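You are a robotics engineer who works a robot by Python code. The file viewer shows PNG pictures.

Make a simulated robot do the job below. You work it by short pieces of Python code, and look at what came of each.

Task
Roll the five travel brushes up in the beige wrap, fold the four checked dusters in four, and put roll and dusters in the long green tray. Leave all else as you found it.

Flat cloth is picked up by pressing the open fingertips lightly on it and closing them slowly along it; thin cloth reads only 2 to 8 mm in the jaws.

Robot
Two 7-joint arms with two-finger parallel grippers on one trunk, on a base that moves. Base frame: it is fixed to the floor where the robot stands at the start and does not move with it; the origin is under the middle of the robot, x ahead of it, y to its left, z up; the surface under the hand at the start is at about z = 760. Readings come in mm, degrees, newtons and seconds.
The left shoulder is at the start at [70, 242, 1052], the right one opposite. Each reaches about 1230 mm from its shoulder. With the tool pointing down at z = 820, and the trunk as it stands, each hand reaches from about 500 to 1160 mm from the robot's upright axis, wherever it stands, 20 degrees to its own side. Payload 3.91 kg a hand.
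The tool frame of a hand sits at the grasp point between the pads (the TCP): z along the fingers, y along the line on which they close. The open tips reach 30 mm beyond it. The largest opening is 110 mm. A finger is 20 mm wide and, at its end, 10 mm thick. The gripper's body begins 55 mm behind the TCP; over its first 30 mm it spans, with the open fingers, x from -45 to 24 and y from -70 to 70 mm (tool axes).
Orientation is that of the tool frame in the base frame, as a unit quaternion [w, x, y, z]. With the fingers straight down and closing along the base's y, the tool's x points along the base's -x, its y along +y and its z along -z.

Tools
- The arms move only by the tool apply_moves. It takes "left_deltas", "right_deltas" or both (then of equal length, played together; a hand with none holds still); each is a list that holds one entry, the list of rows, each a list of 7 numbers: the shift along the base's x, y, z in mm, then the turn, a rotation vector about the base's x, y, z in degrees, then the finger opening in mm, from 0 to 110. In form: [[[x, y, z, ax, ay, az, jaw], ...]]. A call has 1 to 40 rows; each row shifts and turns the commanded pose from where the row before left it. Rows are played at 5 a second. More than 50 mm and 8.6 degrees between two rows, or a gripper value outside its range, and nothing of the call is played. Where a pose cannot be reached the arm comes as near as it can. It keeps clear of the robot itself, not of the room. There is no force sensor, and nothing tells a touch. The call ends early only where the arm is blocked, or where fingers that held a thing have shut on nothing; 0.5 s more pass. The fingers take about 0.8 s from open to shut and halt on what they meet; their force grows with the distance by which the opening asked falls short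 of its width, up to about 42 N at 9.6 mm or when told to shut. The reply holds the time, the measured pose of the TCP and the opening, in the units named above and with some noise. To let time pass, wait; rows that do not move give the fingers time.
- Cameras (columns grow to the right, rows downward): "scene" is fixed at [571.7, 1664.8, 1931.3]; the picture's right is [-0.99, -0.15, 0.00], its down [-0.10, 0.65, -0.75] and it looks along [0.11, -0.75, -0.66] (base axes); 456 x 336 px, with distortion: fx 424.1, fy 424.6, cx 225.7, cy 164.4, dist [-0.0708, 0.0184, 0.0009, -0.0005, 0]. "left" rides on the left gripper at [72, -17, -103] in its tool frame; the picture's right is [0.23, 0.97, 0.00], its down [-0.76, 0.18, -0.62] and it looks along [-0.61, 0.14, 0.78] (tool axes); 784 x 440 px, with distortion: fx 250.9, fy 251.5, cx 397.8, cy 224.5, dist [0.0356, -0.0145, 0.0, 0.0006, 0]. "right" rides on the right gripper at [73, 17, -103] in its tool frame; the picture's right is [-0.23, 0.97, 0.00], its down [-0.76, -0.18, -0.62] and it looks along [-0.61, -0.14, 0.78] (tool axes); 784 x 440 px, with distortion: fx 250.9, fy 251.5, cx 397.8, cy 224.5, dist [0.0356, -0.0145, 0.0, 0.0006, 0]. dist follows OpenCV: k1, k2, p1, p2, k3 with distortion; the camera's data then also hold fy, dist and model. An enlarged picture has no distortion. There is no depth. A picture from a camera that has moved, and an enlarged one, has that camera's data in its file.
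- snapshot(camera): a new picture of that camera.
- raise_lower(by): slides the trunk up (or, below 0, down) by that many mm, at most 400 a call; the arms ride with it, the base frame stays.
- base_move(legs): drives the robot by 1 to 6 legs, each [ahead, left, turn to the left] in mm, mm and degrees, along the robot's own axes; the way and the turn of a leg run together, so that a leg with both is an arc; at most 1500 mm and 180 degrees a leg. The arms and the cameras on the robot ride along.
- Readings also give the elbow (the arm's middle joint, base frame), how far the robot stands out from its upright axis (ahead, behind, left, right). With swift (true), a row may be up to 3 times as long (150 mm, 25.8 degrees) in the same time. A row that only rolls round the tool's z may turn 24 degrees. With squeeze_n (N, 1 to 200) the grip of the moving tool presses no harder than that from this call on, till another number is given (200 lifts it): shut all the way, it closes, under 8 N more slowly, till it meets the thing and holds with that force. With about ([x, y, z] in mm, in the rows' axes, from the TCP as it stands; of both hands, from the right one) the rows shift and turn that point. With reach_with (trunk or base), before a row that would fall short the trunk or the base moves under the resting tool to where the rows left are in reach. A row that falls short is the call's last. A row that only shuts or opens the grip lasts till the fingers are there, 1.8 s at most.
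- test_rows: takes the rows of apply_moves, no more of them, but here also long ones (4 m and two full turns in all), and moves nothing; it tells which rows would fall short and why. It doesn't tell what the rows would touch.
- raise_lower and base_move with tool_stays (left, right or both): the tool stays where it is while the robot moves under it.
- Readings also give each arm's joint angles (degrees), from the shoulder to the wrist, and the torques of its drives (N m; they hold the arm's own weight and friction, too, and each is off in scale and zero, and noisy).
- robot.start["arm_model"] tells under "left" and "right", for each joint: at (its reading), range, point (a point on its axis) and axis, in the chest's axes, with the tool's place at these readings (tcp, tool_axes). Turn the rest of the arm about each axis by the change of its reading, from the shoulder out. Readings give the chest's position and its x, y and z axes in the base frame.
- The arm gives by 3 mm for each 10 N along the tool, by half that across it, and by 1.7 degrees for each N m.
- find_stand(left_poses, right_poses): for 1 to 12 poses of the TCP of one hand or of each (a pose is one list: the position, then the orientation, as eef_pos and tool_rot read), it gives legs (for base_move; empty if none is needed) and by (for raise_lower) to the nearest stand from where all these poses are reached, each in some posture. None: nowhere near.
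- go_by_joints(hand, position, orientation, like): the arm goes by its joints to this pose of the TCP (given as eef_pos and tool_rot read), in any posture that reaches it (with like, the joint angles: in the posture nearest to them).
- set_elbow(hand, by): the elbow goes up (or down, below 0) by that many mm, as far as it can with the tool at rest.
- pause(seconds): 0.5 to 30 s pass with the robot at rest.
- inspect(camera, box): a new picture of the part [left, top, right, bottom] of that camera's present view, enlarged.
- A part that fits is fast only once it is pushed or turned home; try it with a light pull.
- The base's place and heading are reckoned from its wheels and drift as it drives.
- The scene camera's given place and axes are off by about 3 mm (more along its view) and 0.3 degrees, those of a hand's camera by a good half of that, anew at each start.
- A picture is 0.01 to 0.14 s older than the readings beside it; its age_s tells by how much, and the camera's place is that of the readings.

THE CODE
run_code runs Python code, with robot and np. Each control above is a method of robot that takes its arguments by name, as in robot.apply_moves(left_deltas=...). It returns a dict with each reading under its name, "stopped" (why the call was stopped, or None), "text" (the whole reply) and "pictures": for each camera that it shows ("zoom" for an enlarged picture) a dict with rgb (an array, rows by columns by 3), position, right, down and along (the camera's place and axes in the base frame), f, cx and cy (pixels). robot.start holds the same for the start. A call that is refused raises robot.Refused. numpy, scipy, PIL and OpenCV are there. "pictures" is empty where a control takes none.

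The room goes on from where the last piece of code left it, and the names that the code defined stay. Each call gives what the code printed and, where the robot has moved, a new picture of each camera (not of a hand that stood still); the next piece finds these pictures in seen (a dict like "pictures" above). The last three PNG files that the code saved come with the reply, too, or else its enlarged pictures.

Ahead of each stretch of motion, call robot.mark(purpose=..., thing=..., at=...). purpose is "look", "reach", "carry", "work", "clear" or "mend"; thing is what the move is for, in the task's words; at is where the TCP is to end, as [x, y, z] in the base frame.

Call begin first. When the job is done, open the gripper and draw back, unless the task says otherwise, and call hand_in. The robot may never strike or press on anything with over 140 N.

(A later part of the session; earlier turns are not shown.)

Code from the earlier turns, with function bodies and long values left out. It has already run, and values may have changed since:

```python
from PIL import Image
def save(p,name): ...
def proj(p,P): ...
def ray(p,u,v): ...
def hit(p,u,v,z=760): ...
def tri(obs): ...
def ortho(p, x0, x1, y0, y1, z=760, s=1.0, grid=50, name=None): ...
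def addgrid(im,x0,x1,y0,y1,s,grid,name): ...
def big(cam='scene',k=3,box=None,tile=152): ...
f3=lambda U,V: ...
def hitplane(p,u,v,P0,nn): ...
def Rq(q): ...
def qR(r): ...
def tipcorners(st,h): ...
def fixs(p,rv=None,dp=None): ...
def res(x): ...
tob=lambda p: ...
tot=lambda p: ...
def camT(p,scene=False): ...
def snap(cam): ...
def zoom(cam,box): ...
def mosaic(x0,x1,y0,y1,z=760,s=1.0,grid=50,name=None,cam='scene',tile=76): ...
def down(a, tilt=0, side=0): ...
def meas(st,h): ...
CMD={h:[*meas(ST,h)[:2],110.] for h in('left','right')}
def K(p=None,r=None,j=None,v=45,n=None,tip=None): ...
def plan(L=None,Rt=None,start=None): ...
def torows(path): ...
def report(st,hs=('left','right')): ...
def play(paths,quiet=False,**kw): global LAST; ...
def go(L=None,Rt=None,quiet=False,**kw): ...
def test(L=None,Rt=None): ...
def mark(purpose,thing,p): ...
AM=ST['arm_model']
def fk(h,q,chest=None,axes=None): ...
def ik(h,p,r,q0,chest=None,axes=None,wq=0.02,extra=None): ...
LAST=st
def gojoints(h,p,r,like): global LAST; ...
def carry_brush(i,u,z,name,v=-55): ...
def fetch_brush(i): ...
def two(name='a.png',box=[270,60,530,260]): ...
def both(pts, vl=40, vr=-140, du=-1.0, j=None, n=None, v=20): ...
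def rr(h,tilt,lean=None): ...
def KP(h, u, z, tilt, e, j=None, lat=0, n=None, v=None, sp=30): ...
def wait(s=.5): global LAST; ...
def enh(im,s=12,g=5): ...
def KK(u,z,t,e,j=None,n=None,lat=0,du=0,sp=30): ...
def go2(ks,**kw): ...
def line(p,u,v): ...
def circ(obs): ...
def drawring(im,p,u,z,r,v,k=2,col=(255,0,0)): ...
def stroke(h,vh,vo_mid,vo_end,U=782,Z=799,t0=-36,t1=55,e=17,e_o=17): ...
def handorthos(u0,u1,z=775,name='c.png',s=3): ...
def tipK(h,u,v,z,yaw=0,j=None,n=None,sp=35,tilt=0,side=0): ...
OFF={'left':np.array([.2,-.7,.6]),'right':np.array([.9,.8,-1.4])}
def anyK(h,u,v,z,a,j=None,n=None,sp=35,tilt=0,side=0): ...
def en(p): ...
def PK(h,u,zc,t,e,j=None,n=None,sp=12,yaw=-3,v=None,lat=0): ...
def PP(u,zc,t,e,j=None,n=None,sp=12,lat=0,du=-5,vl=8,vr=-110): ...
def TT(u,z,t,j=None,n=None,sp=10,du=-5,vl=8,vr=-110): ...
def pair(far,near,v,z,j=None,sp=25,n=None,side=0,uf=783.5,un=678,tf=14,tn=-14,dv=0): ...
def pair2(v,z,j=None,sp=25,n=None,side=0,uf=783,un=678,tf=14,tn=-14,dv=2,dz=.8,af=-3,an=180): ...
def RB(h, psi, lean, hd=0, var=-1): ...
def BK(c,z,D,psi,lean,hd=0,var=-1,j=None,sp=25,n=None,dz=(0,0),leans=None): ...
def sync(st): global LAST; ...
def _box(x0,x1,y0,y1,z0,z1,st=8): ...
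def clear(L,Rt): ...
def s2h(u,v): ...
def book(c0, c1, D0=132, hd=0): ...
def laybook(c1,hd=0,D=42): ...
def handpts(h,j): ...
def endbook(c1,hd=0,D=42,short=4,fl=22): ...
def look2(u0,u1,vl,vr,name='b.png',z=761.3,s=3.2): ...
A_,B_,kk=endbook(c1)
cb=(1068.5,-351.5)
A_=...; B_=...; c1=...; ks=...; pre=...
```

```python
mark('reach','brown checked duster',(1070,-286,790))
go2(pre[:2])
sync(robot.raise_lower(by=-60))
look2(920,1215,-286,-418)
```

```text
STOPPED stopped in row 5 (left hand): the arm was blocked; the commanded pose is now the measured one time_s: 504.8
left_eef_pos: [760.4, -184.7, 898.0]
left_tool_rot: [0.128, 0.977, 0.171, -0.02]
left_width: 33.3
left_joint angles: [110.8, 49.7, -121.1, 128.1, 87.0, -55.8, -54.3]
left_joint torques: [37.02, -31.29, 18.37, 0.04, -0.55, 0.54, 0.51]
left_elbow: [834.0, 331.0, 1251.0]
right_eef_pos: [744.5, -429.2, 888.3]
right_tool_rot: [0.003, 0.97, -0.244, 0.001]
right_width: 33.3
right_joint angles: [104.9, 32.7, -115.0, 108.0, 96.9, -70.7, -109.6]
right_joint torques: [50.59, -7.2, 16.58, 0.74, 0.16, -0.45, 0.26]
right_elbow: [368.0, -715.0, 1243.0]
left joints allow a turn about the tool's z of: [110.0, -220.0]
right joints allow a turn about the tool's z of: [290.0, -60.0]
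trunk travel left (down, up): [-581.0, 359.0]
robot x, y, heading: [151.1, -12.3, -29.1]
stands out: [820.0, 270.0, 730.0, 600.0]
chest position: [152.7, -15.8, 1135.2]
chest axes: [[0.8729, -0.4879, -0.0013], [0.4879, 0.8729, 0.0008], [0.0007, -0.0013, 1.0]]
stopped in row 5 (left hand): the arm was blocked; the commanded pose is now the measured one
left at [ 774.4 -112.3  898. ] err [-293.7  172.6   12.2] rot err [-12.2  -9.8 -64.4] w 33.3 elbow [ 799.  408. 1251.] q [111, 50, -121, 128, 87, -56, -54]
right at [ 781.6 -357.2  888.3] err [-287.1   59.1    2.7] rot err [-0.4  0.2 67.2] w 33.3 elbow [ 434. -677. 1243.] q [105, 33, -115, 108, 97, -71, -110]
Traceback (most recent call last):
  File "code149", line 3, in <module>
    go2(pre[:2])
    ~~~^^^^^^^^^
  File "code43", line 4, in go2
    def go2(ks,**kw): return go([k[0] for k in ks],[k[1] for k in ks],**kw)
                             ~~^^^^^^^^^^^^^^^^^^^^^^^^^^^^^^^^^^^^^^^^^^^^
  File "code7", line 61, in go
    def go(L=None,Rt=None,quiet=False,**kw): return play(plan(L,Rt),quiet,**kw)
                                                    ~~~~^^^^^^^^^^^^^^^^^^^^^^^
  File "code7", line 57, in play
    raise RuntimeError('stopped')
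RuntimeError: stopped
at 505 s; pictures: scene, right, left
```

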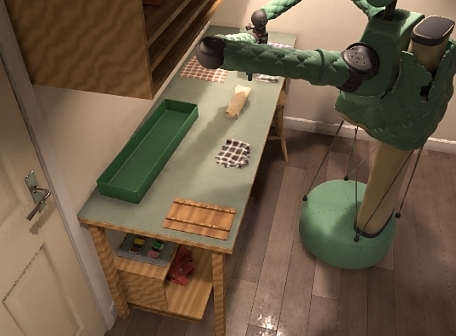

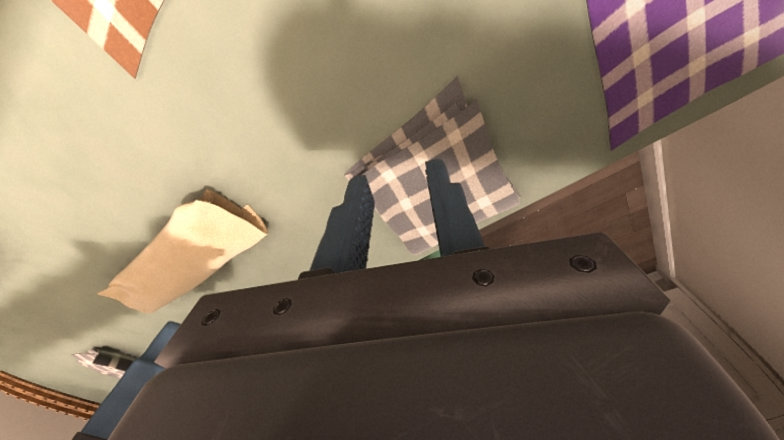

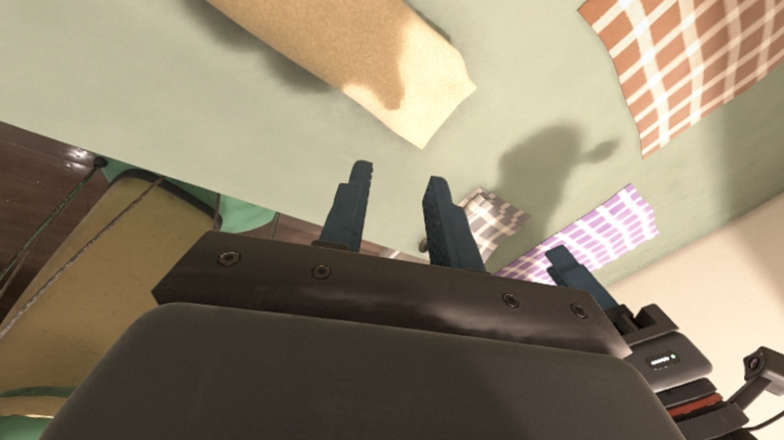

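```python
import inspect as _i
p=snap('scene'); Image.fromarray(p['rgb']).resize((1368,1008),Image.LANCZOS).save('a.png')
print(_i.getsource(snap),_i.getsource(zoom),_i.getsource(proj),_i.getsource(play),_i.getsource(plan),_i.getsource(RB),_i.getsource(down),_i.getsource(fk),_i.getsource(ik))
print(tot(LAST['left_elbow']), proj(p,tot(LAST['left_elbow'])))
```

```text
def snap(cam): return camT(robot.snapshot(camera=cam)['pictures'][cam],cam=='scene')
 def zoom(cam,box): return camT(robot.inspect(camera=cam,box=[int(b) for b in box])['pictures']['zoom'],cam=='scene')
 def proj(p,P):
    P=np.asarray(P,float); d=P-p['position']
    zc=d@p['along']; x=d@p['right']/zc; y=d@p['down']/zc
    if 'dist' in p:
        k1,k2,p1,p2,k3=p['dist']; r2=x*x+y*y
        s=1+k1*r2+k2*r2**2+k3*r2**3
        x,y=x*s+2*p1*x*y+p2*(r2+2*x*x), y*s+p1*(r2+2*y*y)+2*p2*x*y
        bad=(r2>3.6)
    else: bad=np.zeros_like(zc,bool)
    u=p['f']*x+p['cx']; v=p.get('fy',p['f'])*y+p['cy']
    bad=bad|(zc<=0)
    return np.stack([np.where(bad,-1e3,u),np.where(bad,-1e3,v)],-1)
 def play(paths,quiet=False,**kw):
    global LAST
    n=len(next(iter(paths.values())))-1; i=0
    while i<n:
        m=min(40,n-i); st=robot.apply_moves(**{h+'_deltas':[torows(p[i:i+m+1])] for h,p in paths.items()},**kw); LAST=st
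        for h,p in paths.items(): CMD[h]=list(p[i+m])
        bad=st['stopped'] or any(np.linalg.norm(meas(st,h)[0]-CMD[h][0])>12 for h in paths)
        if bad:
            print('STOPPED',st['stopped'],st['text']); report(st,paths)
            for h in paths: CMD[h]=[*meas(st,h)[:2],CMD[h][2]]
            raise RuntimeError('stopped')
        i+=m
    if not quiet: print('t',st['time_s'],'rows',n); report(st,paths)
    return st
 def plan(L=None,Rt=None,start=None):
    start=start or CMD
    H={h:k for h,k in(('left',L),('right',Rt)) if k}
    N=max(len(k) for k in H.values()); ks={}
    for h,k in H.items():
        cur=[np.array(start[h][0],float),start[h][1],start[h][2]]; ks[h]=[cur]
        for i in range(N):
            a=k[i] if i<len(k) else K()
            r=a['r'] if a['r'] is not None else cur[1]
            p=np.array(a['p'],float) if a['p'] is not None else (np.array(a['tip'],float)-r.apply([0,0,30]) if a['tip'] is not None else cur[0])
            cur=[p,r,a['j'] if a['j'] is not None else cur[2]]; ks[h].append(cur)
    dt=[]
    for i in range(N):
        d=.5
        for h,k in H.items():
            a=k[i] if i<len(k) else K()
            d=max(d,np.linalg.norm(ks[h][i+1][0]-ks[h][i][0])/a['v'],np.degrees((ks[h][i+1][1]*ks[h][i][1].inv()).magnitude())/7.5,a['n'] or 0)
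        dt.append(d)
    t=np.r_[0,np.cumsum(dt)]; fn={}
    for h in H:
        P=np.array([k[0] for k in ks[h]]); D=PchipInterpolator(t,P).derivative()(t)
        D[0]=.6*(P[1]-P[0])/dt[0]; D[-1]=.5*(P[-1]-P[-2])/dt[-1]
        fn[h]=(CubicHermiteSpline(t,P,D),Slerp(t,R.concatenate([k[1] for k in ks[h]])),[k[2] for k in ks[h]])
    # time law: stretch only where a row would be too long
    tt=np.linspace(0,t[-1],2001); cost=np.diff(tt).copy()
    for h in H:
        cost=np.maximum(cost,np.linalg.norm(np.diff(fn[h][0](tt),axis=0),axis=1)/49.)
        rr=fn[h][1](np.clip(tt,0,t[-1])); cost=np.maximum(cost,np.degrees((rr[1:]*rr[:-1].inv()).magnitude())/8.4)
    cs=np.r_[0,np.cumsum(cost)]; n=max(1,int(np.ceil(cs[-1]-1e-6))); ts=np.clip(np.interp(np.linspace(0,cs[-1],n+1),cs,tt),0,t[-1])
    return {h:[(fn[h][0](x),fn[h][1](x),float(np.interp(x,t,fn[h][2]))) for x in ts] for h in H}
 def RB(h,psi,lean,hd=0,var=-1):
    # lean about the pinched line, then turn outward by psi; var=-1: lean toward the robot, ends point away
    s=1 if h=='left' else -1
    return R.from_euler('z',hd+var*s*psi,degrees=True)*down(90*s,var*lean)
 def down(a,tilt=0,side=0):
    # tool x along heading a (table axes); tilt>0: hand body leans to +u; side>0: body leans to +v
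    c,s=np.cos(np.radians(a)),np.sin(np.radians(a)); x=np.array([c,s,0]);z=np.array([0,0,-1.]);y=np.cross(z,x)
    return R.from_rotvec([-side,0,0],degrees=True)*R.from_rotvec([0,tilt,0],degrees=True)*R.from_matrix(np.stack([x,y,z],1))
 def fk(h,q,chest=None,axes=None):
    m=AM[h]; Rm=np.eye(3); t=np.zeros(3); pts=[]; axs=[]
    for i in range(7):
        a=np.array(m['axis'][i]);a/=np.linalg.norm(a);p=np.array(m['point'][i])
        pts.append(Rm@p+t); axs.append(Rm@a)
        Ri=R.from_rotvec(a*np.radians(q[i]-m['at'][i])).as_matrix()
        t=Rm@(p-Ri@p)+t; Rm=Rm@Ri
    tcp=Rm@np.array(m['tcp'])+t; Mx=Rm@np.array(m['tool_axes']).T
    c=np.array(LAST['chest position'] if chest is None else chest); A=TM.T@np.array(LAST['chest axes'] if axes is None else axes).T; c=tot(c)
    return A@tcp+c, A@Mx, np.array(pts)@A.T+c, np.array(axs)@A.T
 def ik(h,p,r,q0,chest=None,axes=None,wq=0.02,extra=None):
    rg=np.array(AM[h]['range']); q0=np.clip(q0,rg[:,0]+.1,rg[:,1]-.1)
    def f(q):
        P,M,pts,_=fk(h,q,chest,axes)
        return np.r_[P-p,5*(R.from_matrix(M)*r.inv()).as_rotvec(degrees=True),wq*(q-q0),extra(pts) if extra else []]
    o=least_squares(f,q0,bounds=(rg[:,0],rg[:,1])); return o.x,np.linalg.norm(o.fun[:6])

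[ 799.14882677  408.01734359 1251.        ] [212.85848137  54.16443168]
at 505 s; pictures: a.png
```

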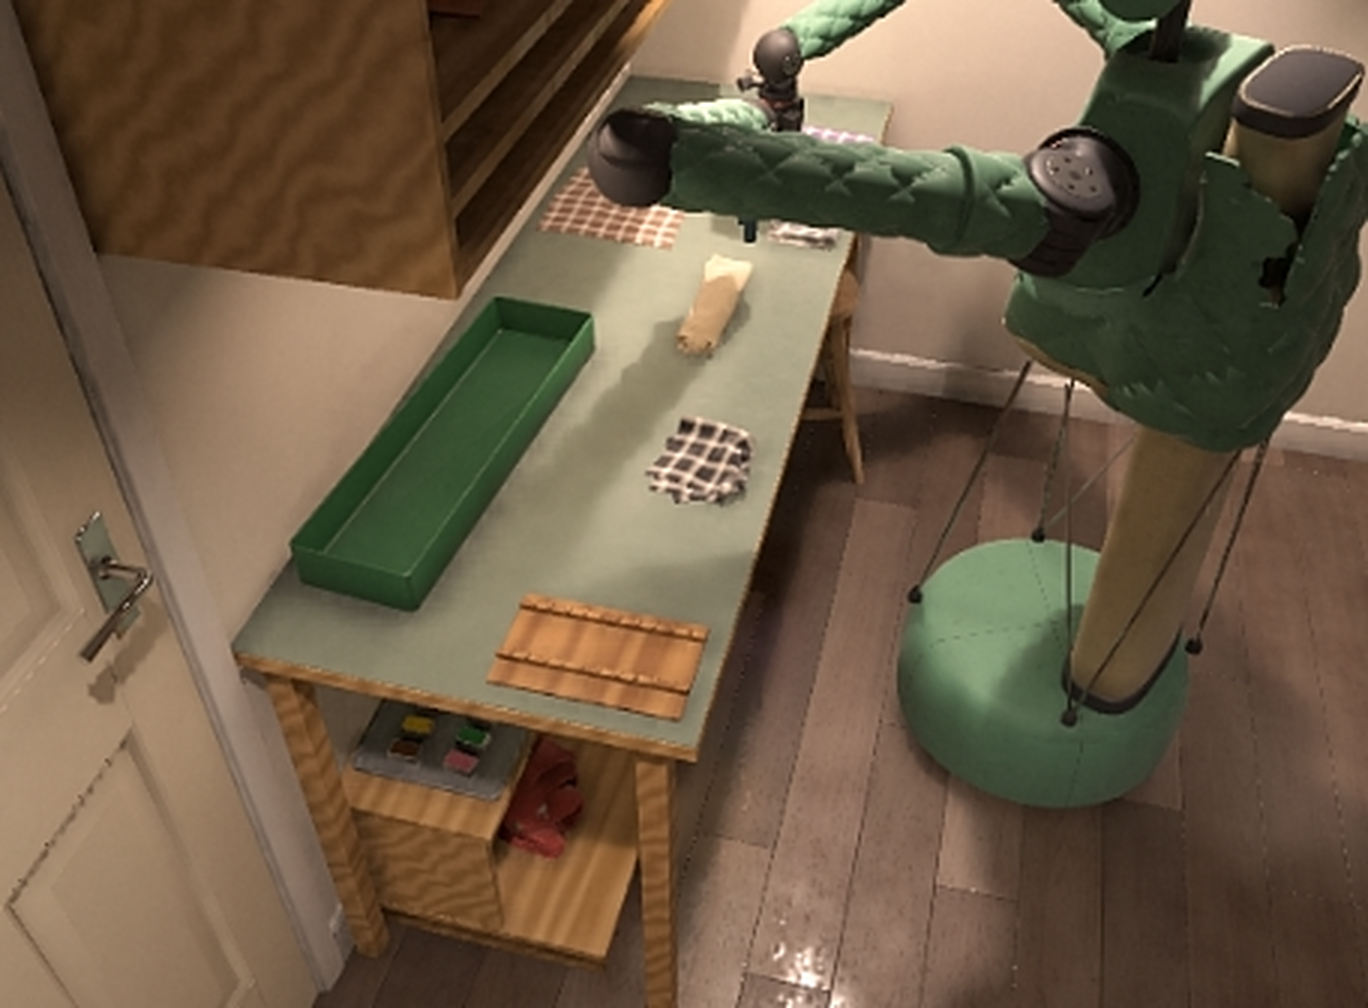

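```python
q=np.array(LAST['left_joint angles']); P,M,pts,ax=fk('left',q); print(pts.round())
mark('mend','left elbow off the wall cabinet',(715,-95,893))
st=go([K(p=(715,-95,893),v=20)])
print(st['left_joint torques'],st['chest position'],st['robot x, y, heading'])
```

```text
[[ 271.  112. 1137.]
 [ 306.  192. 1138.]
 [ 445.  265. 1176.]
 [ 789.  406. 1257.]
 [ 805.  252. 1204.]
 [ 759.  -64. 1087.]
 [ 762.  -78. 1034.]]
t 506.5 rows 4
left at [717.7 -93.8 891.2] err [ 2.7  1.2 -1.8] rot err [-0.2  0.2  0.1] w 36.4 elbow [ 793.  420. 1250.] q [111, 51, -122, 136, 82, -56, -46]
[38.13, -5.73, 18.38, 2.58, -0.08, 0.43, 0.37] [161.6, -18.4, 1135.2] [151.0, -12.1, -29.1]
at 507 s; pictures: scene, left
```

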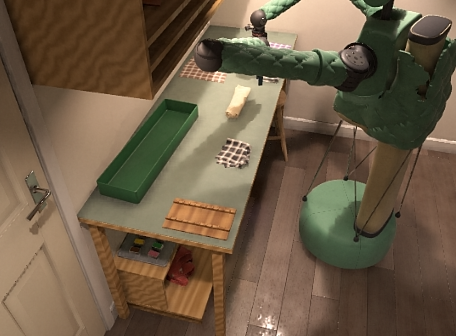

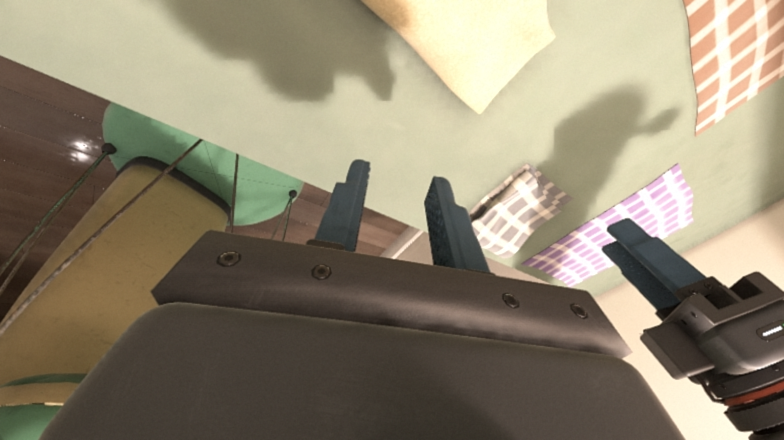

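```python
mark('mend','elbows lower than the wall cabinet',CMD['left'][0])
st=robot.raise_lower(by=-130,tool_stays='both'); sync(st); print(st['left_joint torques'],st['chest position'])
z=zoom('scene',(120,0,260,105)); Image.fromarray(z['rgb']).save('a.png')
```

```text
509.1 None [151.0, -12.1, -29.1]
left at [718.1 -93.1 891.8] err [0. 0. 0.] rot err [0. 0. 0.] w 36.4 elbow [ 762.  446. 1180.] q [122, 53, -115, 136, 98, -63, -52]
right at [ 783.9 -355.3  888.5] err [0. 0. 0.] rot err [0. 0. 0.] w 33.3 elbow [ 405. -677. 1178.] q [113, 34, -110, 108, 106, -78, -112]
[33.7, -11.61, 17.84, -0.15, -0.35, 0.51, 0.52] [160.0, -17.6, 1007.6]
at 509 s; pictures: scene, a.png
```

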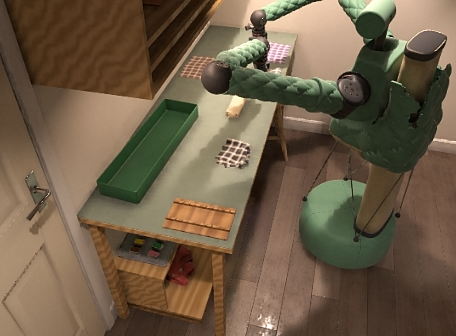

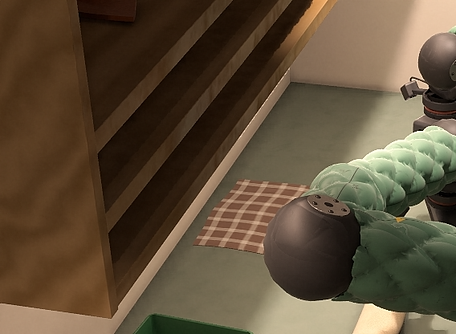

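```python
print(np.array(AM['left']['range']).round().tolist()); print(np.array(AM['right']['range']).round().tolist())
print(pre)
def elb(L,Rt,every=3,wq=.02):
    ps=plan(L,Rt)
    for h in ps:
        q=np.array(LAST[h+'_joint angles'])
        for i,(p,r,j) in enumerate(ps[h]):
            q,e=ik(h,p,r,q,wq=wq)
            if i%every==0 or i==len(ps[h])-1:
                pts=fk(h,q)[2]; print(h,i,p.round(),'elbow',pts[3].round(),'wrist',pts[5].round(),q.round().astype(int).tolist(),round(e,1))
ks=[BK(cb,795,132,0,0,0,j=36)]
elb([k[0] for k in ks],[k[1] for k in ks])
```

```text
[[-66.0, 170.0], [-23.0, 147.0], [-147.0, 147.0], [2.0, 144.0], [-164.0, 164.0], [-115.0, 115.0], [-172.0, 172.0]]
[[-66.0, 170.0], [-23.0, 147.0], [-147.0, 147.0], [2.0, 144.0], [-164.0, 164.0], [-115.0, 115.0], [-172.0, 172.0]]
[[{'p': None, 'r': Rotation.from_matrix(array([[ 5.73576436e-01,  8.19152044e-01, -6.93889390e-18],
                            [ 8.11180113e-01, -5.67994430e-01, -1.39173101e-01],
                            [-1.14003930e-01,  7.98264113e-02, -9.90268069e-01]])), 'j': 34, 'v': 45, 'n': None, 'tip': array([ 899.6, -189.4,  865.8])}, {'p': None, 'r': Rotation.from_matrix(array([[ 0.64278761, -0.76604444,  0.        ],
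                            [-0.76604444, -0.64278761, -0.        ],
                            [ 0.        ,  0.        , -1.        ]])), 'j': 34, 'v': 45, 'n': None, 'tip': array([ 900.2, -398.8,  865.6])}], [{'p': None, 'r': Rotation.from_matrix(array([[ 0.,  1.,  0.],
                            [ 1.,  0.,  0.],
                            [ 0.,  0., -1.]])), 'j': 36, 'v': 40, 'n': None, 'tip': array([1068.1, -284.9,  855.8])}, {'p': None, 'r': Rotation.from_matrix(array([[ 0., -1.,  0.],
                            [-1.,  0., -0.],
                            [ 0.,  0., -1.]])), 'j': 36, 'v': 40, 'n': None, 'tip': array([1068.7, -416.3,  855.6])}], [{'p': None, 'r': Rotation.from_matrix(array([[ 0.,  1.,  0.],
                            [ 1.,  0.,  0.],
                            [ 0.,  0., -1.]])), 'j': 36, 'v': 25, 'n': None, 'tip': array([1068.1, -284.9,  760.3])}, {'p': None, 'r': Rotation.from_matrix(array([[ 0., -1.,  0.],
                            [-1.,  0., -0.],
                            [ 0.,  0., -1.]])), 'j': 36, 'v': 25, 'n': None, 'tip': array([1068.7, -416.3,  760.1])}], [{'p': None, 'r': Rotation.from_matrix(array([[ 0.,  1.,  0.],
                            [ 1.,  0.,  0.],
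                            [ 0.,  0., -1.]])), 'j': 1, 'v': 25, 'n': 1, 'tip': array([1068.1, -284.9,  760.3])}, {'p': None, 'r': Rotation.from_matrix(array([[ 0., -1.,  0.],
                            [-1.,  0., -0.],
                            [ 0.,  0., -1.]])), 'j': 1, 'v': 25, 'n': 1, 'tip': array([1068.7, -416.3,  760.1])}]]
left 0 [718. -93. 892.] elbow [ 762.  443. 1177.] wrist [ 713.  -44. 1075.] [121, 53, -116, 135, 98, -63, -53] 0.0
left 3 [ 768. -120.  882.] elbow [ 779.  407. 1184.] wrist [ 759.  -80. 1068.] [120, 49, -117, 128, 99, -64, -45] 0.0
left 6 [ 835. -157.  870.] elbow [ 798.  357. 1185.] wrist [ 825. -126. 1057.] [117, 44, -118, 118, 101, -65, -39] 0.0
left 9 [ 910. -198.  856.] elbow [ 816.  299. 1179.] wrist [ 900. -176. 1044.] [114, 37, -118, 105, 104, -66, -35] 0.0
left 12 [ 982. -238.  842.] elbow [ 830.  236. 1165.] wrist [ 975. -225. 1031.] [111, 31, -118, 91, 107, -69, -32] 0.0
left 15 [1041. -270.  831.] elbow [ 837.  175. 1148.] wrist [1038. -265. 1021.] [108, 25, -119, 78, 111, -72, -28] 0.0
left 17 [1068. -285.  826.] elbow [ 838.  143. 1137.] wrist [1068. -285. 1016.] [106, 22, -119, 71, 113, -74, -24] 0.0
right 0 [ 784. -355.  888.] elbow [ 413. -677. 1172.] wrist [ 784. -355. 1079.] [112, 33, -110, 107, 106, -78, -112] 0.0
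right 3 [ 824. -364.  880.] elbow [ 435. -662. 1169.] wrist [ 824. -364. 1070.] [111, 31, -111, 101, 106, -77, -104] 0.0
right 6 [ 879. -376.  867.] elbow [ 466. -639. 1159.] wrist [ 879. -375. 1058.] [109, 27, -112, 93, 107, -77, -97] 0.0
right 9 [ 940. -389.  854.] elbow [ 502. -610. 1145.] wrist [ 940. -389. 1044.] [107, 22, -113, 82, 108, -77, -91] 0.0
right 12 [ 999. -401.  841.] elbow [ 539. -574. 1125.] wrist [ 999. -401. 1031.] [105, 17, -113, 70, 110, -78, -85] 0.0
right 15 [1047. -412.  830.] elbow [ 570. -536. 1105.] wrist [1047. -412. 1020.] [102, 12, -114, 59, 111, -79, -79] 0.0
right 17 [1069. -416.  826.] elbow [ 584. -515. 1094.] wrist [1069. -416. 1016.] [101, 9, -114, 53, 112, -79, -74] 0.0
at 509 s; pictures: none, as the robot has not moved
```

```python
st=robot.set_elbow(hand='left',by=-70); sync(st)
mark('reach','brown duster',(cb[0],cb[1]+66,825))
ks=[BK(cb,795,132,0,0,0,j=36,sp=35)]
L_,R_=[k[0] for k in ks],[k[1] for k in ks]
test(L_,R_); print(clear(L_,R_))
ps=plan(L_,R_); print(len(ps['left']))
```

```text
510.4 None [151.0, -12.1, -29.1]
left at [718.1 -93.1 891.7] err [0. 0. 0.] rot err [0. 0. 0.] w 36.4 elbow [ 778.  452. 1114.] q [110, 55, -102, 136, 96, -71, -51]
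right at [ 783.8 -355.3  888.3] err [0. 0. 0.] rot err [0. 0. 0.] w 33.3 elbow [ 405. -677. 1176.] q [113, 34, -110, 108, 106, -78, -112]
12 every row is in reach
gap [131, 120, 108, 96, 84, 72, 61, 52, 43, 38, 31, 25, 23]
low [855, 852, 847, 842, 836, 830, 824, 818, 812, 807, 802, 799, 796]
None
13
at 510 s; pictures: scene
```

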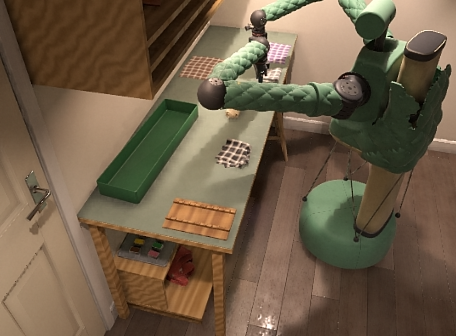

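```python
def safe(st):
    for h in ('left','right'):
        e=tot(st[h+'_elbow'])
        if e[0]>740 and e[2]>1195: raise RuntimeError('elbow high %s %s'%(h,e.round()))
def play2(ps,cuts,**kw):
    n=len(next(iter(ps.values())))-1; c=[0]+list(cuts)+[n]
    for a,b in zip(c[:-1],c[1:]):
        st=play({h:p[a:b+1] for h,p in ps.items()},**kw); safe(st)
    return st
st=play2(ps,[6])
look2(920,1215,cb[1]+66,cb[1]-66,s=2.6)
```

```text
t 512.7 rows 6
left at [ 897.6 -191.4  856.6] err [ 0.1  0.  -1.3] rot err [-0.  -0.1 -0.1] w 36.4 elbow [ 827.  331. 1113.] q [106, 42, -105, 109, 96, -75, -33]
right at [ 929.7 -386.9  855.7] err [-0.1 -0.4 -0.5] rot err [ 0.1 -0.   0.1] w 36.0 elbow [ 487. -618. 1155.] q [109, 24, -113, 86, 108, -77, -91]
t 514.9 rows 6
left at [1068.7 -285.1  824.2] err [ 0.6 -0.2 -1.6] rot err [ 0.2  0.3 -0.2] w 36.4 elbow [ 849.  170. 1089.] q [101, 25, -106, 73, 102, -82, -21]
right at [1070.3 -415.6  824.7] err [ 1.6  0.7 -0.9] rot err [-0.2  0.1 -0.1] w 36.0 elbow [ 577. -523. 1105.] q [102, 10, -114, 56, 112, -79, -73]
at 515 s; pictures: scene, right, left, b.png
```

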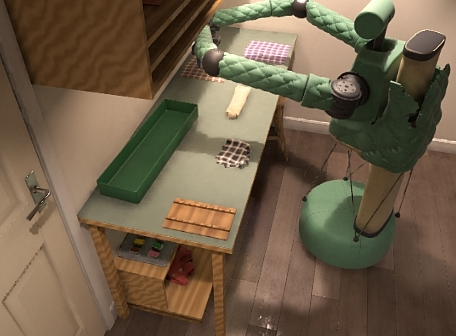

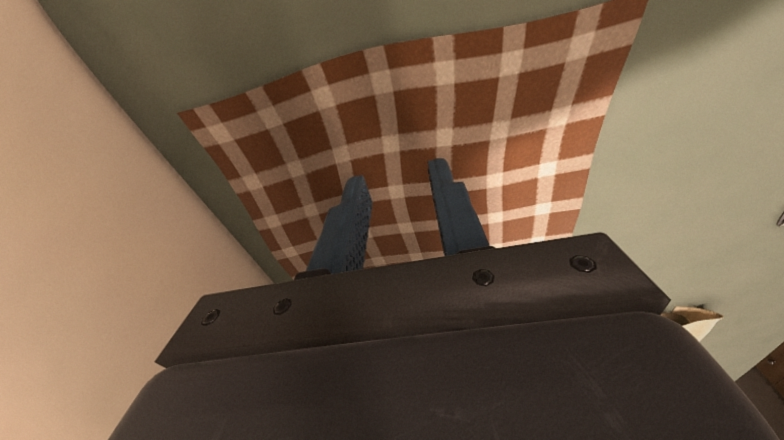

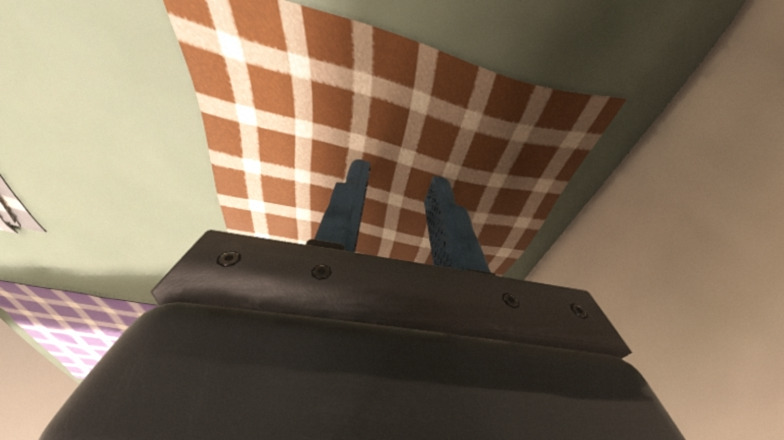

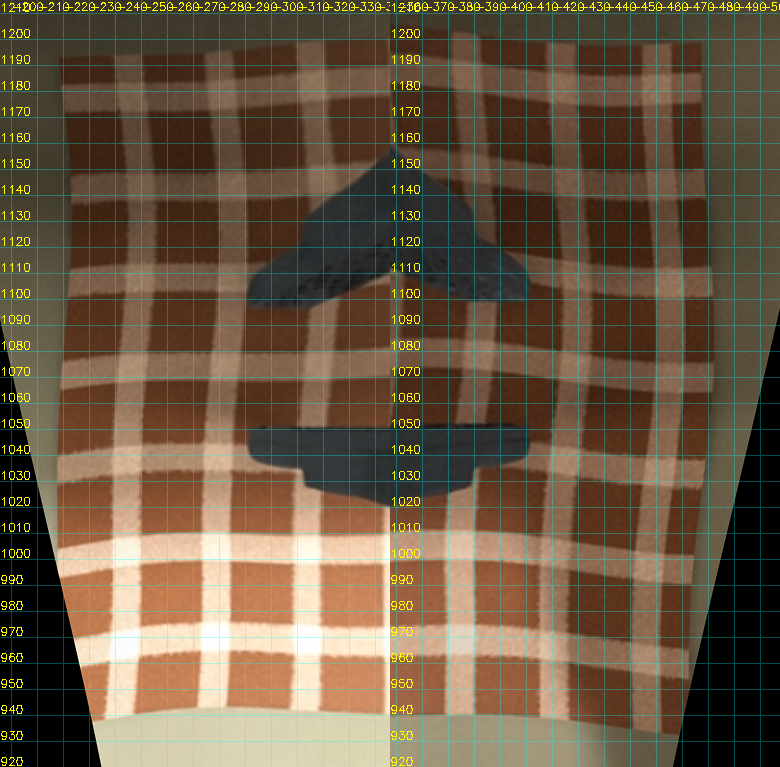

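```python
cb=np.array([1069.,-350.3]); OFF['left']=np.array([-.5,.3,1.2]); OFF['right']=np.array([-1.,-.2,.8])
mark('reach','brown duster',(cb[0],cb[1]+65.5,789.3))
st=go2([BK(cb,759.3,131,0,0,0,j=36,sp=13)]); safe(st)
mark('work','brown duster',(cb[0],cb[1]+65.5,789.3))
for h in CMD: CMD[h][2]=34
st=go([K(j=1,n=8)],[K(j=1,n=8)])
c1=np.array([1005.,-420.]); ks=book(cb,c1,131,0)+laybook(c1,0)
elb([k[0] for k in ks],[k[1] for k in ks],every=5)
```

```text
t 516.0 rows 3
left at [1069.2 -284.8  790.6] err [ 0.7 -0.3  0.1] rot err [ 0.2  0.2 -0.2] w 36.4 elbow [ 851.  167. 1075.] q [99, 24, -107, 72, 102, -79, -21]
right at [1069.1 -416.2  791.6] err [ 1.1 -0.2  1.5] rot err [-0.2 -0.1 -0.1] w 36.0 elbow [ 579. -523. 1089.] q [100, 10, -115, 56, 111, -77, -73]
t 519.5 rows 8
left at [1069.1 -285.1  790.5] err [ 0.6 -0.6  0. ] rot err [ 0.  -0.2 -0.1] w 2.0 elbow [ 851.  167. 1074.] q [99, 24, -107, 72, 101, -79, -21]
right at [1069.2 -416.2  791.6] err [ 1.2 -0.2  1.5] rot err [ 0.  -0.2 -0.1] w 2.0 elbow [ 579. -524. 1087.] q [100, 10, -114, 56, 111, -77, -73]
left 0 [1068. -284.  790.] elbow [ 853.  159. 1067.] wrist [1069. -285.  980.] [98, 24, -107, 71, 102, -79, -22] 0.0
left 5 [1036. -313.  884.] elbow [ 842.  161. 1132.] wrist [ 999. -310. 1070.] [106, 24, -108, 79, 95, -78, -16] 0.0
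left 10 [ 996. -346.  915.] elbow [ 839.  200. 1147.] wrist [ 920. -289. 1079.] [108, 28, -107, 92, 81, -62, -32] 0.0
left 15 [ 999. -357.  915.] elbow [ 848.  244. 1092.] wrist [ 961. -243. 1062.] [101, 33, -100, 92, 91, -47, -76] 0.0
left 20 [1004. -354.  900.] elbow [ 853.  254. 1033.] wrist [1004. -223. 1037.] [93, 35, -91, 87, 105, -48, -108] 0.0
left 25 [1004. -273.  841.] elbow [836. 339. 989.] wrist [1004. -132.  968.] [88, 44, -91, 94, 105, -42, -114] 0.0
left 30 [1004. -225.  793.] elbow [817. 387. 954.] wrist [1004.  -75.  910.] [82, 49, -89, 97, 108, -37, -120] 0.0
right 0 [1068. -416.  790.] elbow [ 587. -519. 1075.] wrist [1068. -416.  980.] [99, 9, -115, 53, 111, -78, -74] 0.0
right 5 [1036. -445.  883.] elbow [ 523. -591. 1138.] wrist [ 998. -448. 1070.] [107, 19, -113, 68, 107, -70, -72] 0.0
right 10 [ 995. -486.  914.] elbow [ 439. -683. 1097.] wrist [ 919. -543. 1079.] [102, 33, -102, 78, 111, -59, -107] 0.0
right 15 [ 998. -484.  914.] elbow [ 466. -671. 1031.] wrist [ 960. -599. 1061.] [93, 30, -89, 67, 126, -74, -152] 0.0
right 20 [1004. -435.  902.] elbow [ 510. -631. 1017.] wrist [1004. -558. 1047.] [91, 24, -87, 60, 129, -85, -168] 0.0
right 25 [1004. -354.  872.] elbow [ 529. -609. 1029.] wrist [1004. -452. 1035.] [93, 21, -92, 67, 122, -79, -160] 0.0
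right 30 [1004. -304.  851.] elbow [ 547. -587. 1039.] wrist [1004. -384. 1023.] [94, 18, -95, 70, 117, -77, -155] 0.0
at 520 s; pictures: scene, right, left
```

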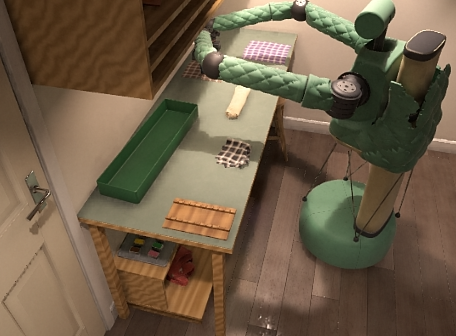

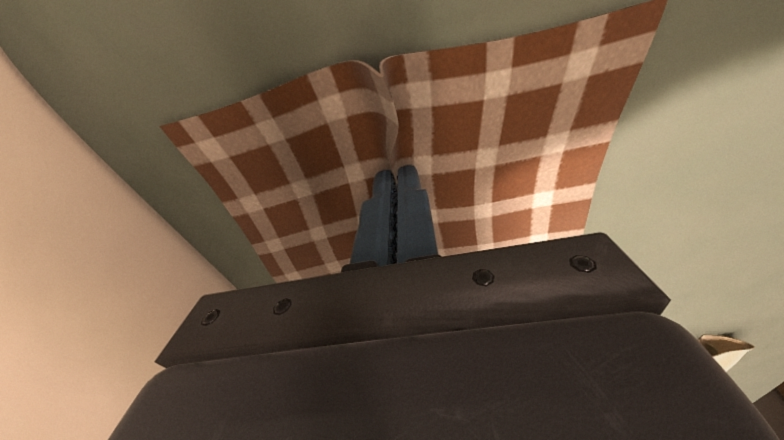

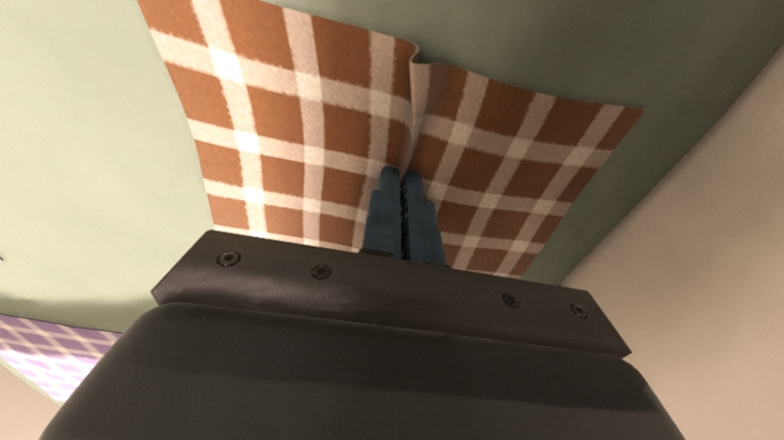

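```python
ks=book(cb,c1,131,0); L_,R_=[k[0] for k in ks],[k[1] for k in ks]
test(L_+[k[0] for k in laybook(c1,0)],R_+[k[1] for k in laybook(c1,0)])
mark('work','brown duster',(1005,-399,912))
st=go2(ks); safe(st)
```

```text
30 every row is in reach
t 524.5 rows 19
left at [1004.7 -378.2  911.1] err [ 0.2  0.4 -0.4] rot err [0.1 0.1 0.1] w 2.0 elbow [ 852.  234. 1060.] q [97, 32, -94, 86, 106, -49, -106]
right at [1004.7 -461.5  910.1] err [ 0.7 -0.2 -1. ] rot err [ 0.1  0.2 -0.3] w 2.0 elbow [ 497. -638. 1019.] q [91, 26, -85, 60, 129, -86, -169]
at 525 s; pictures: scene, right, left
```

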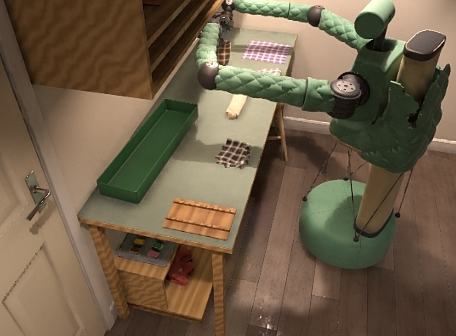

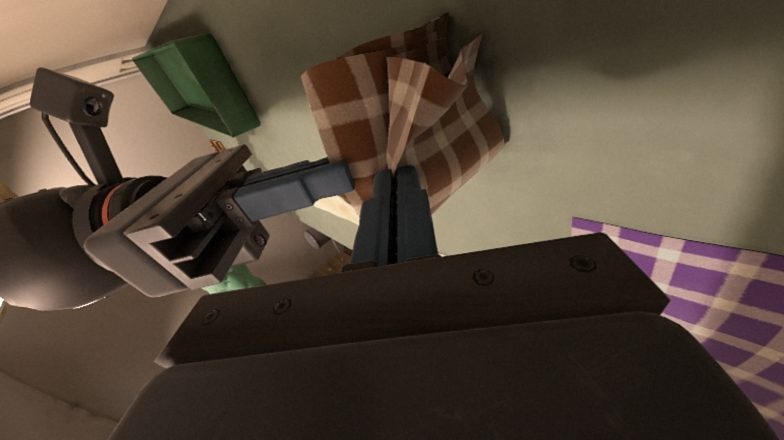

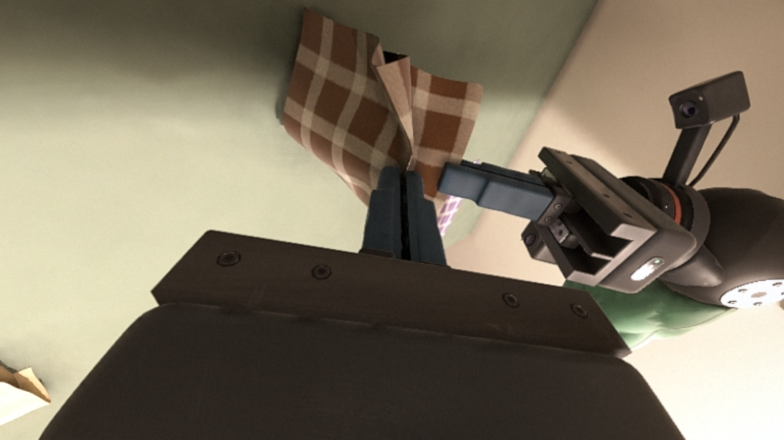

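```python
a=zoom('right',(270,0,540,230))['rgb']; b=zoom('left',(250,0,520,230))['rgb']; c=zoom('scene',(195,15,265,85))['rgb']
H=max(x.shape[0] for x in (a,b,c)); Image.fromarray(np.hstack([np.pad(x,((0,H-x.shape[0]),(0,0),(0,0))) for x in (a,b,c)])).save('a.png')
```

```text
at 525 s; pictures: none, as the robot has not moved
```

View a.png

```text
The path a.png is not an absolute path, it should start with `/`. Maybe you meant /a.png?
```

```python
import os; print(os.getcwd(), a.shape,b.shape,c.shape)
Image.fromarray(a).save('c.png'); Image.fromarray(b).save('d.png'); Image.fromarray(c).save('e.png')
```

```text
/workdir/runs/start0 (443, 784, 3) (443, 784, 3) (334, 456, 3)
at 525 s; pictures: c.png, d.png, e.png
```

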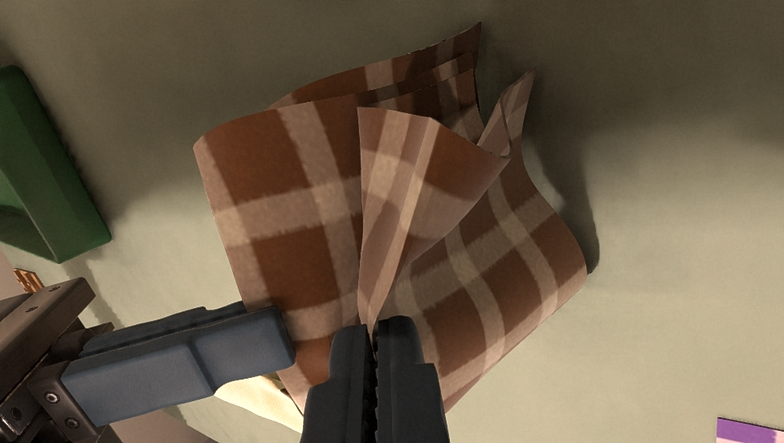

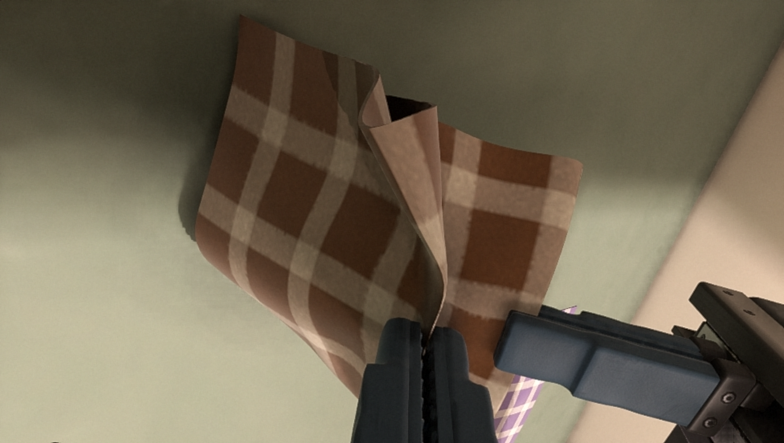

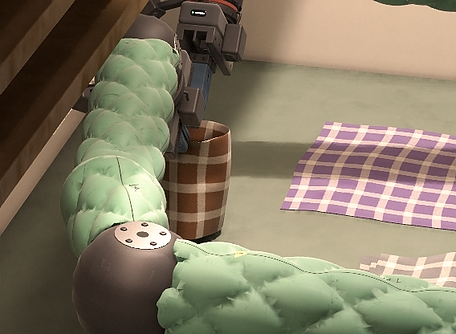

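```python
mark('work','brown duster',(1005,-226,792))
st=go2(laybook(c1,0)); safe(st)
A_,B_,kk=endbook(c1,0); test(A_,B_); clear(A_,B_); elb(A_,B_,every=6)
```

```text
t 528.9 rows 12
left at [1003.7 -224.4  791.6] err [-0.8  0.6 -1.1] rot err [ 0.1  0.  -0.1] w 2.0 elbow [817. 394. 964.] q [84, 49, -91, 99, 107, -36, -119]
right at [1004.7 -303.1  850. ] err [ 0.7  0.8 -1. ] rot err [-0.  -0.2  0.1] w 2.0 elbow [ 539. -591. 1042.] q [94, 19, -94, 72, 116, -76, -154]
12 every row is in reach
gap [51, 48, 46, 45, 54, 74, 87, 86, 84, 84, 83, 79, 60]
low [766, 765, 766, 773, 785, 798, 812, 807, 801, 792, 783, 775, 770]
left 0 [1004. -225.  793.] elbow [819. 387. 958.] wrist [1004.  -75.  910.] [83, 49, -90, 97, 108, -37, -120] 0.0
left 6 [1004. -133.  850.] elbow [ 793.  448. 1005.] wrist [1004.   -5.  990.] [90, 56, -91, 102, 108, -49, -118] 0.0
left 12 [1004.  -30.  878.] elbow [ 762.  497. 1036.] wrist [1004.   59. 1045.] [96, 62, -94, 104, 106, -66, -117] 0.0
right 0 [1004. -304.  851.] elbow [ 546. -587. 1035.] wrist [1004. -384. 1023.] [94, 18, -94, 70, 117, -77, -155] 0.0
right 6 [1004. -288.  844.] elbow [ 563. -560. 1068.] wrist [1004. -327. 1030.] [98, 15, -100, 72, 110, -79, -149] 0.0
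right 12 [1004. -242.  802.] elbow [ 613. -451. 1115.] wrist [1004. -171.  978.] [104, 2, -115, 71, 95, -87, -137] 0.0
at 529 s; pictures: scene, right, left
```

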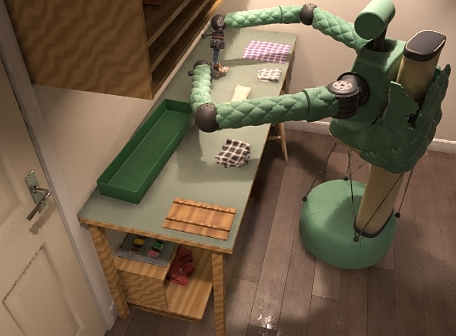

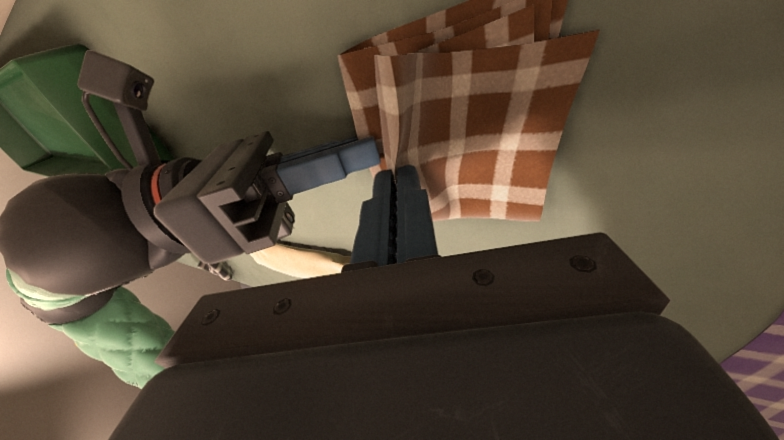

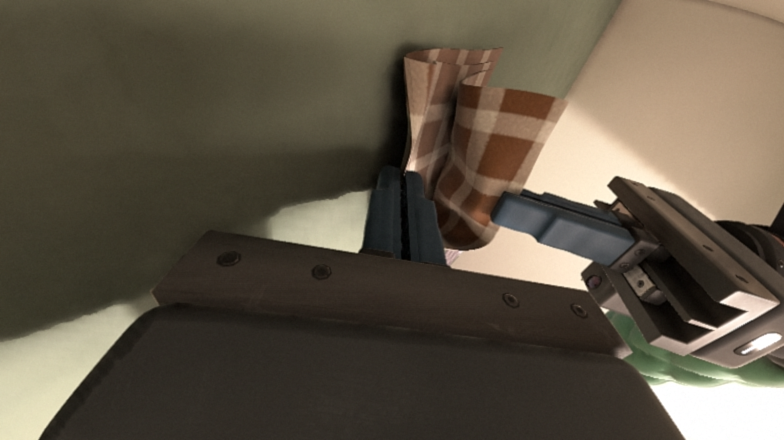

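```python
mark('work','brown duster',(1005,-242,802))
st=go(A_,B_); safe(st)
```

```text
t 532.5 rows 12
left at [1004.1  -28.6  876.7] err [-0.4  1.  -1. ] rot err [ 0.1 -0.  -0. ] w 28.9 elbow [ 758.  503. 1039.] q [97, 62, -94, 105, 105, -66, -116]
right at [1004.3 -241.6  801.6] err [ 0.3  0.4 -0. ] rot err [ 0.1 -0.1  0.1] w 2.0 elbow [ 606. -456. 1126.] q [104, 3, -114, 74, 94, -87, -136]
at 533 s; pictures: scene, right, left
```

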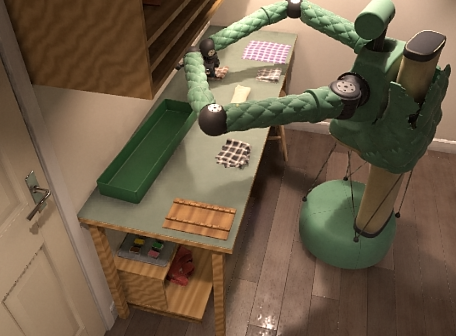

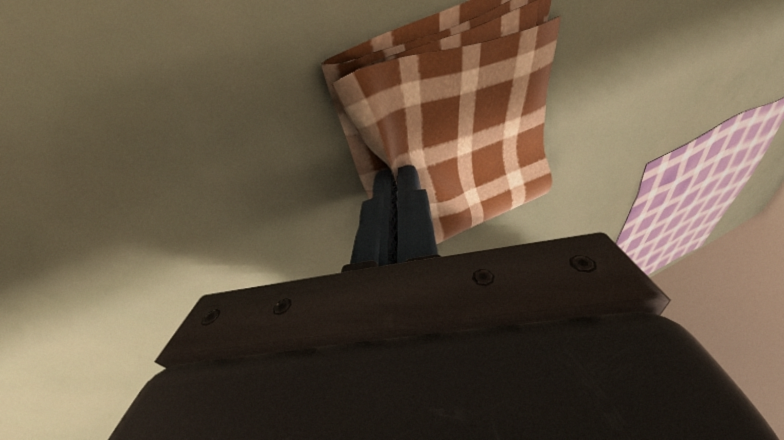

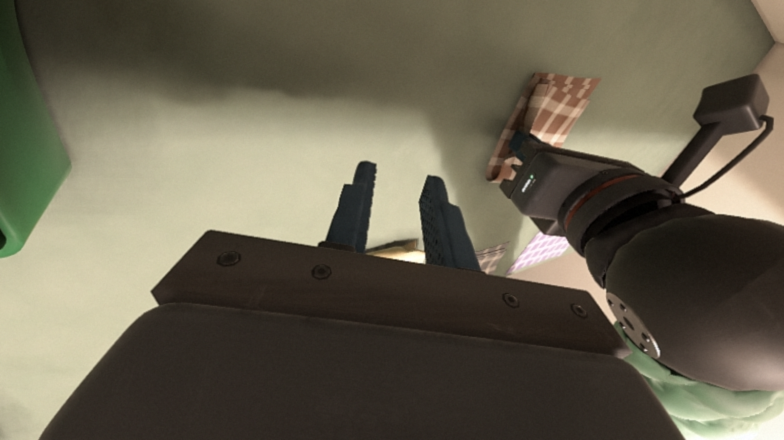

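```python
pr=snap('right'); ortho(pr,920,1110,-410,-200,z=768,s=4,grid=10,name='c.png')
```

```text
at 533 s; pictures: c.png
```

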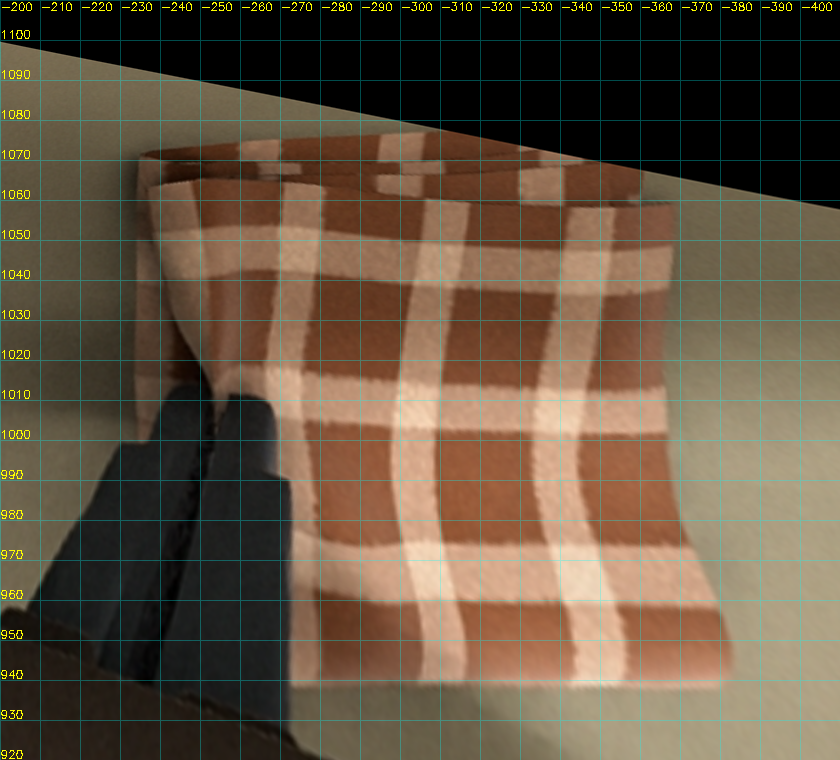

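```python
cp=np.array([782.5,-643.5])
relR=[kk('right',-2,776,-22,j=13,n=2),kk('right',8,805,-18,j=18,v=16),kk('right',-20,850,0,j=30,v=25)]
relL=[kk('left',215,860,20,j=34),K(),K()]
mid=(tipK('left',900,-300,865,yaw=-45,j=36,sp=42),tipK('right',880,-520,860,yaw=45,j=36,sp=42))
end=BK(cp,795,132,0,0,0,j=36,sp=35)
L_=relL+[mid[0],end[0]]; R_=relR+[mid[1],end[1]]
test(L_,R_); clear(L_,R_); elb(L_,R_,every=5)
```

```text
23 every row is in reach
gap [60, 56, 51, 59, 66, 78, 114, 131, 128, 119, 107, 93, 81, 69, 61, 56, 51, 45, 40, 36, 30, 25, 23, 25]
low [770, 770, 771, 781, 800, 823, 845, 852, 854, 856, 858, 859, 860, 861, 861, 859, 854, 846, 837, 827, 817, 808, 801, 796]
left 0 [1004.  -30.  878.] elbow [ 763.  498. 1036.] wrist [1004.   59. 1045.] [97, 62, -94, 104, 106, -66, -117] 0.0
left 5 [1004.  -23.  889.] elbow [ 771.  484. 1052.] wrist [1004.   41. 1068.] [100, 60, -96, 103, 103, -73, -115] 0.0
left 10 [ 966. -127.  893.] elbow [ 816.  386. 1087.] wrist [ 959.  -93. 1079.] [103, 48, -99, 103, 99, -78, -80] 0.0
left 15 [ 885. -336.  894.] elbow [ 843.  161. 1126.] wrist [ 885. -336. 1084.] [105, 24, -102, 91, 103, -84, -40] 0.0
left 20 [ 812. -508.  849.] elbow [ 807.  -12. 1108.] wrist [ 812. -508. 1039.] [102, 5, -103, 77, 104, -81, -11] 0.0
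left 23 [ 782. -577.  826.] elbow [ 775.  -82. 1092.] wrist [ 782. -577. 1016.] [100, -3, -104, 69, 105, -80, 3] 0.0
right 0 [1004. -242.  802.] elbow [ 612. -450. 1117.] wrist [1004. -171.  978.] [104, 2, -115, 71, 95, -87, -137] 0.0
right 5 [1004. -241.  856.] elbow [ 595. -482. 1127.] wrist [1004. -205. 1043.] [104, 6, -108, 72, 101, -86, -141] 0.0
right 10 [ 955. -385.  888.] elbow [ 510. -607. 1131.] wrist [ 955. -385. 1078.] [105, 22, -106, 79, 106, -83, -128] 0.0
right 15 [ 865. -547.  889.] elbow [ 392. -701. 1137.] wrist [ 865. -547. 1079.] [109, 38, -110, 87, 105, -82, -108] 0.0
right 20 [ 805. -664.  847.] elbow [ 317. -744. 1116.] wrist [ 805. -664. 1037.] [109, 47, -114, 88, 103, -80, -91] 0.0
right 23 [ 782. -710.  826.] elbow [ 291. -756. 1106.] wrist [ 782. -710. 1016.] [108, 50, -116, 87, 102, -79, -80] 0.0
at 533 s; pictures: scene
```

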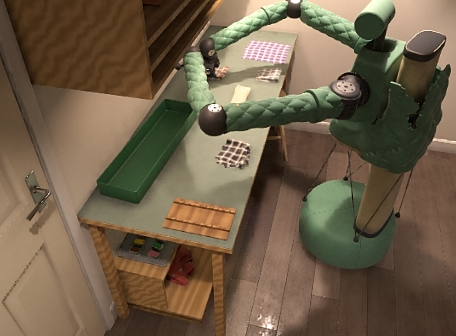

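```python
ps=plan(L_,R_)
mark('clear','brown duster',ps['right'][7][0])
st=play({h:p[:8] for h,p in ps.items()}); safe(st)
ortho(snap('right'),920,1110,-410,-200,z=768,s=4,grid=10,name='c.png')
mark('reach','purple duster',ps['right'][-1][0])
st=play2({h:p[7:] for h,p in ps.items()},[8])
look2(630,935,cp[1]+66,cp[1]-66,s=2.6)
```

```text
t 535.0 rows 7
left at [1002.8  -26.7  889.1] err [-0.6 -0.2 -0.4] rot err [ 0.1 -0.1 -0.1] w 34.0 elbow [ 769.  484. 1063.] q [102, 60, -97, 104, 102, -74, -110]
right at [1003.3 -281.4  881.7] err [ 0.8 -0.  -0.7] rot err [ 0.   0.  -0.1] w 30.9 elbow [ 563. -535. 1126.] q [104, 12, -104, 74, 106, -83, -142]
t 537.9 rows 8
left at [ 884.6 -334.9  893.1] err [-0.1  0.9 -1. ] rot err [ 0.1 -0.1 -0.2] w 34.0 elbow [ 840.  169. 1136.] q [106, 24, -102, 93, 103, -84, -40]
right at [ 866.1 -546.5  888.4] err [ 0.9  0.8 -0.4] rot err [-0.  -0.1 -0. ] w 36.7 elbow [ 384. -703. 1142.] q [109, 38, -110, 89, 105, -82, -107]
t 540.5 rows 8
left at [ 782.3 -577.   825.6] err [ 0.3  0.2 -0.6] rot err [ 0.2  0.  -0.1] w 34.0 elbow [ 775.  -74. 1102.] q [101, -2, -104, 71, 105, -80, 4]
right at [ 781.6 -709.5  825.5] err [ 0.1  0.2 -0.3] rot err [ 0.2  0.1 -0. ] w 36.7 elbow [ 283. -756. 1111.] q [109, 50, -116, 89, 102, -79, -79]
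at 541 s; pictures: scene, right, left, c.png, b.png
```

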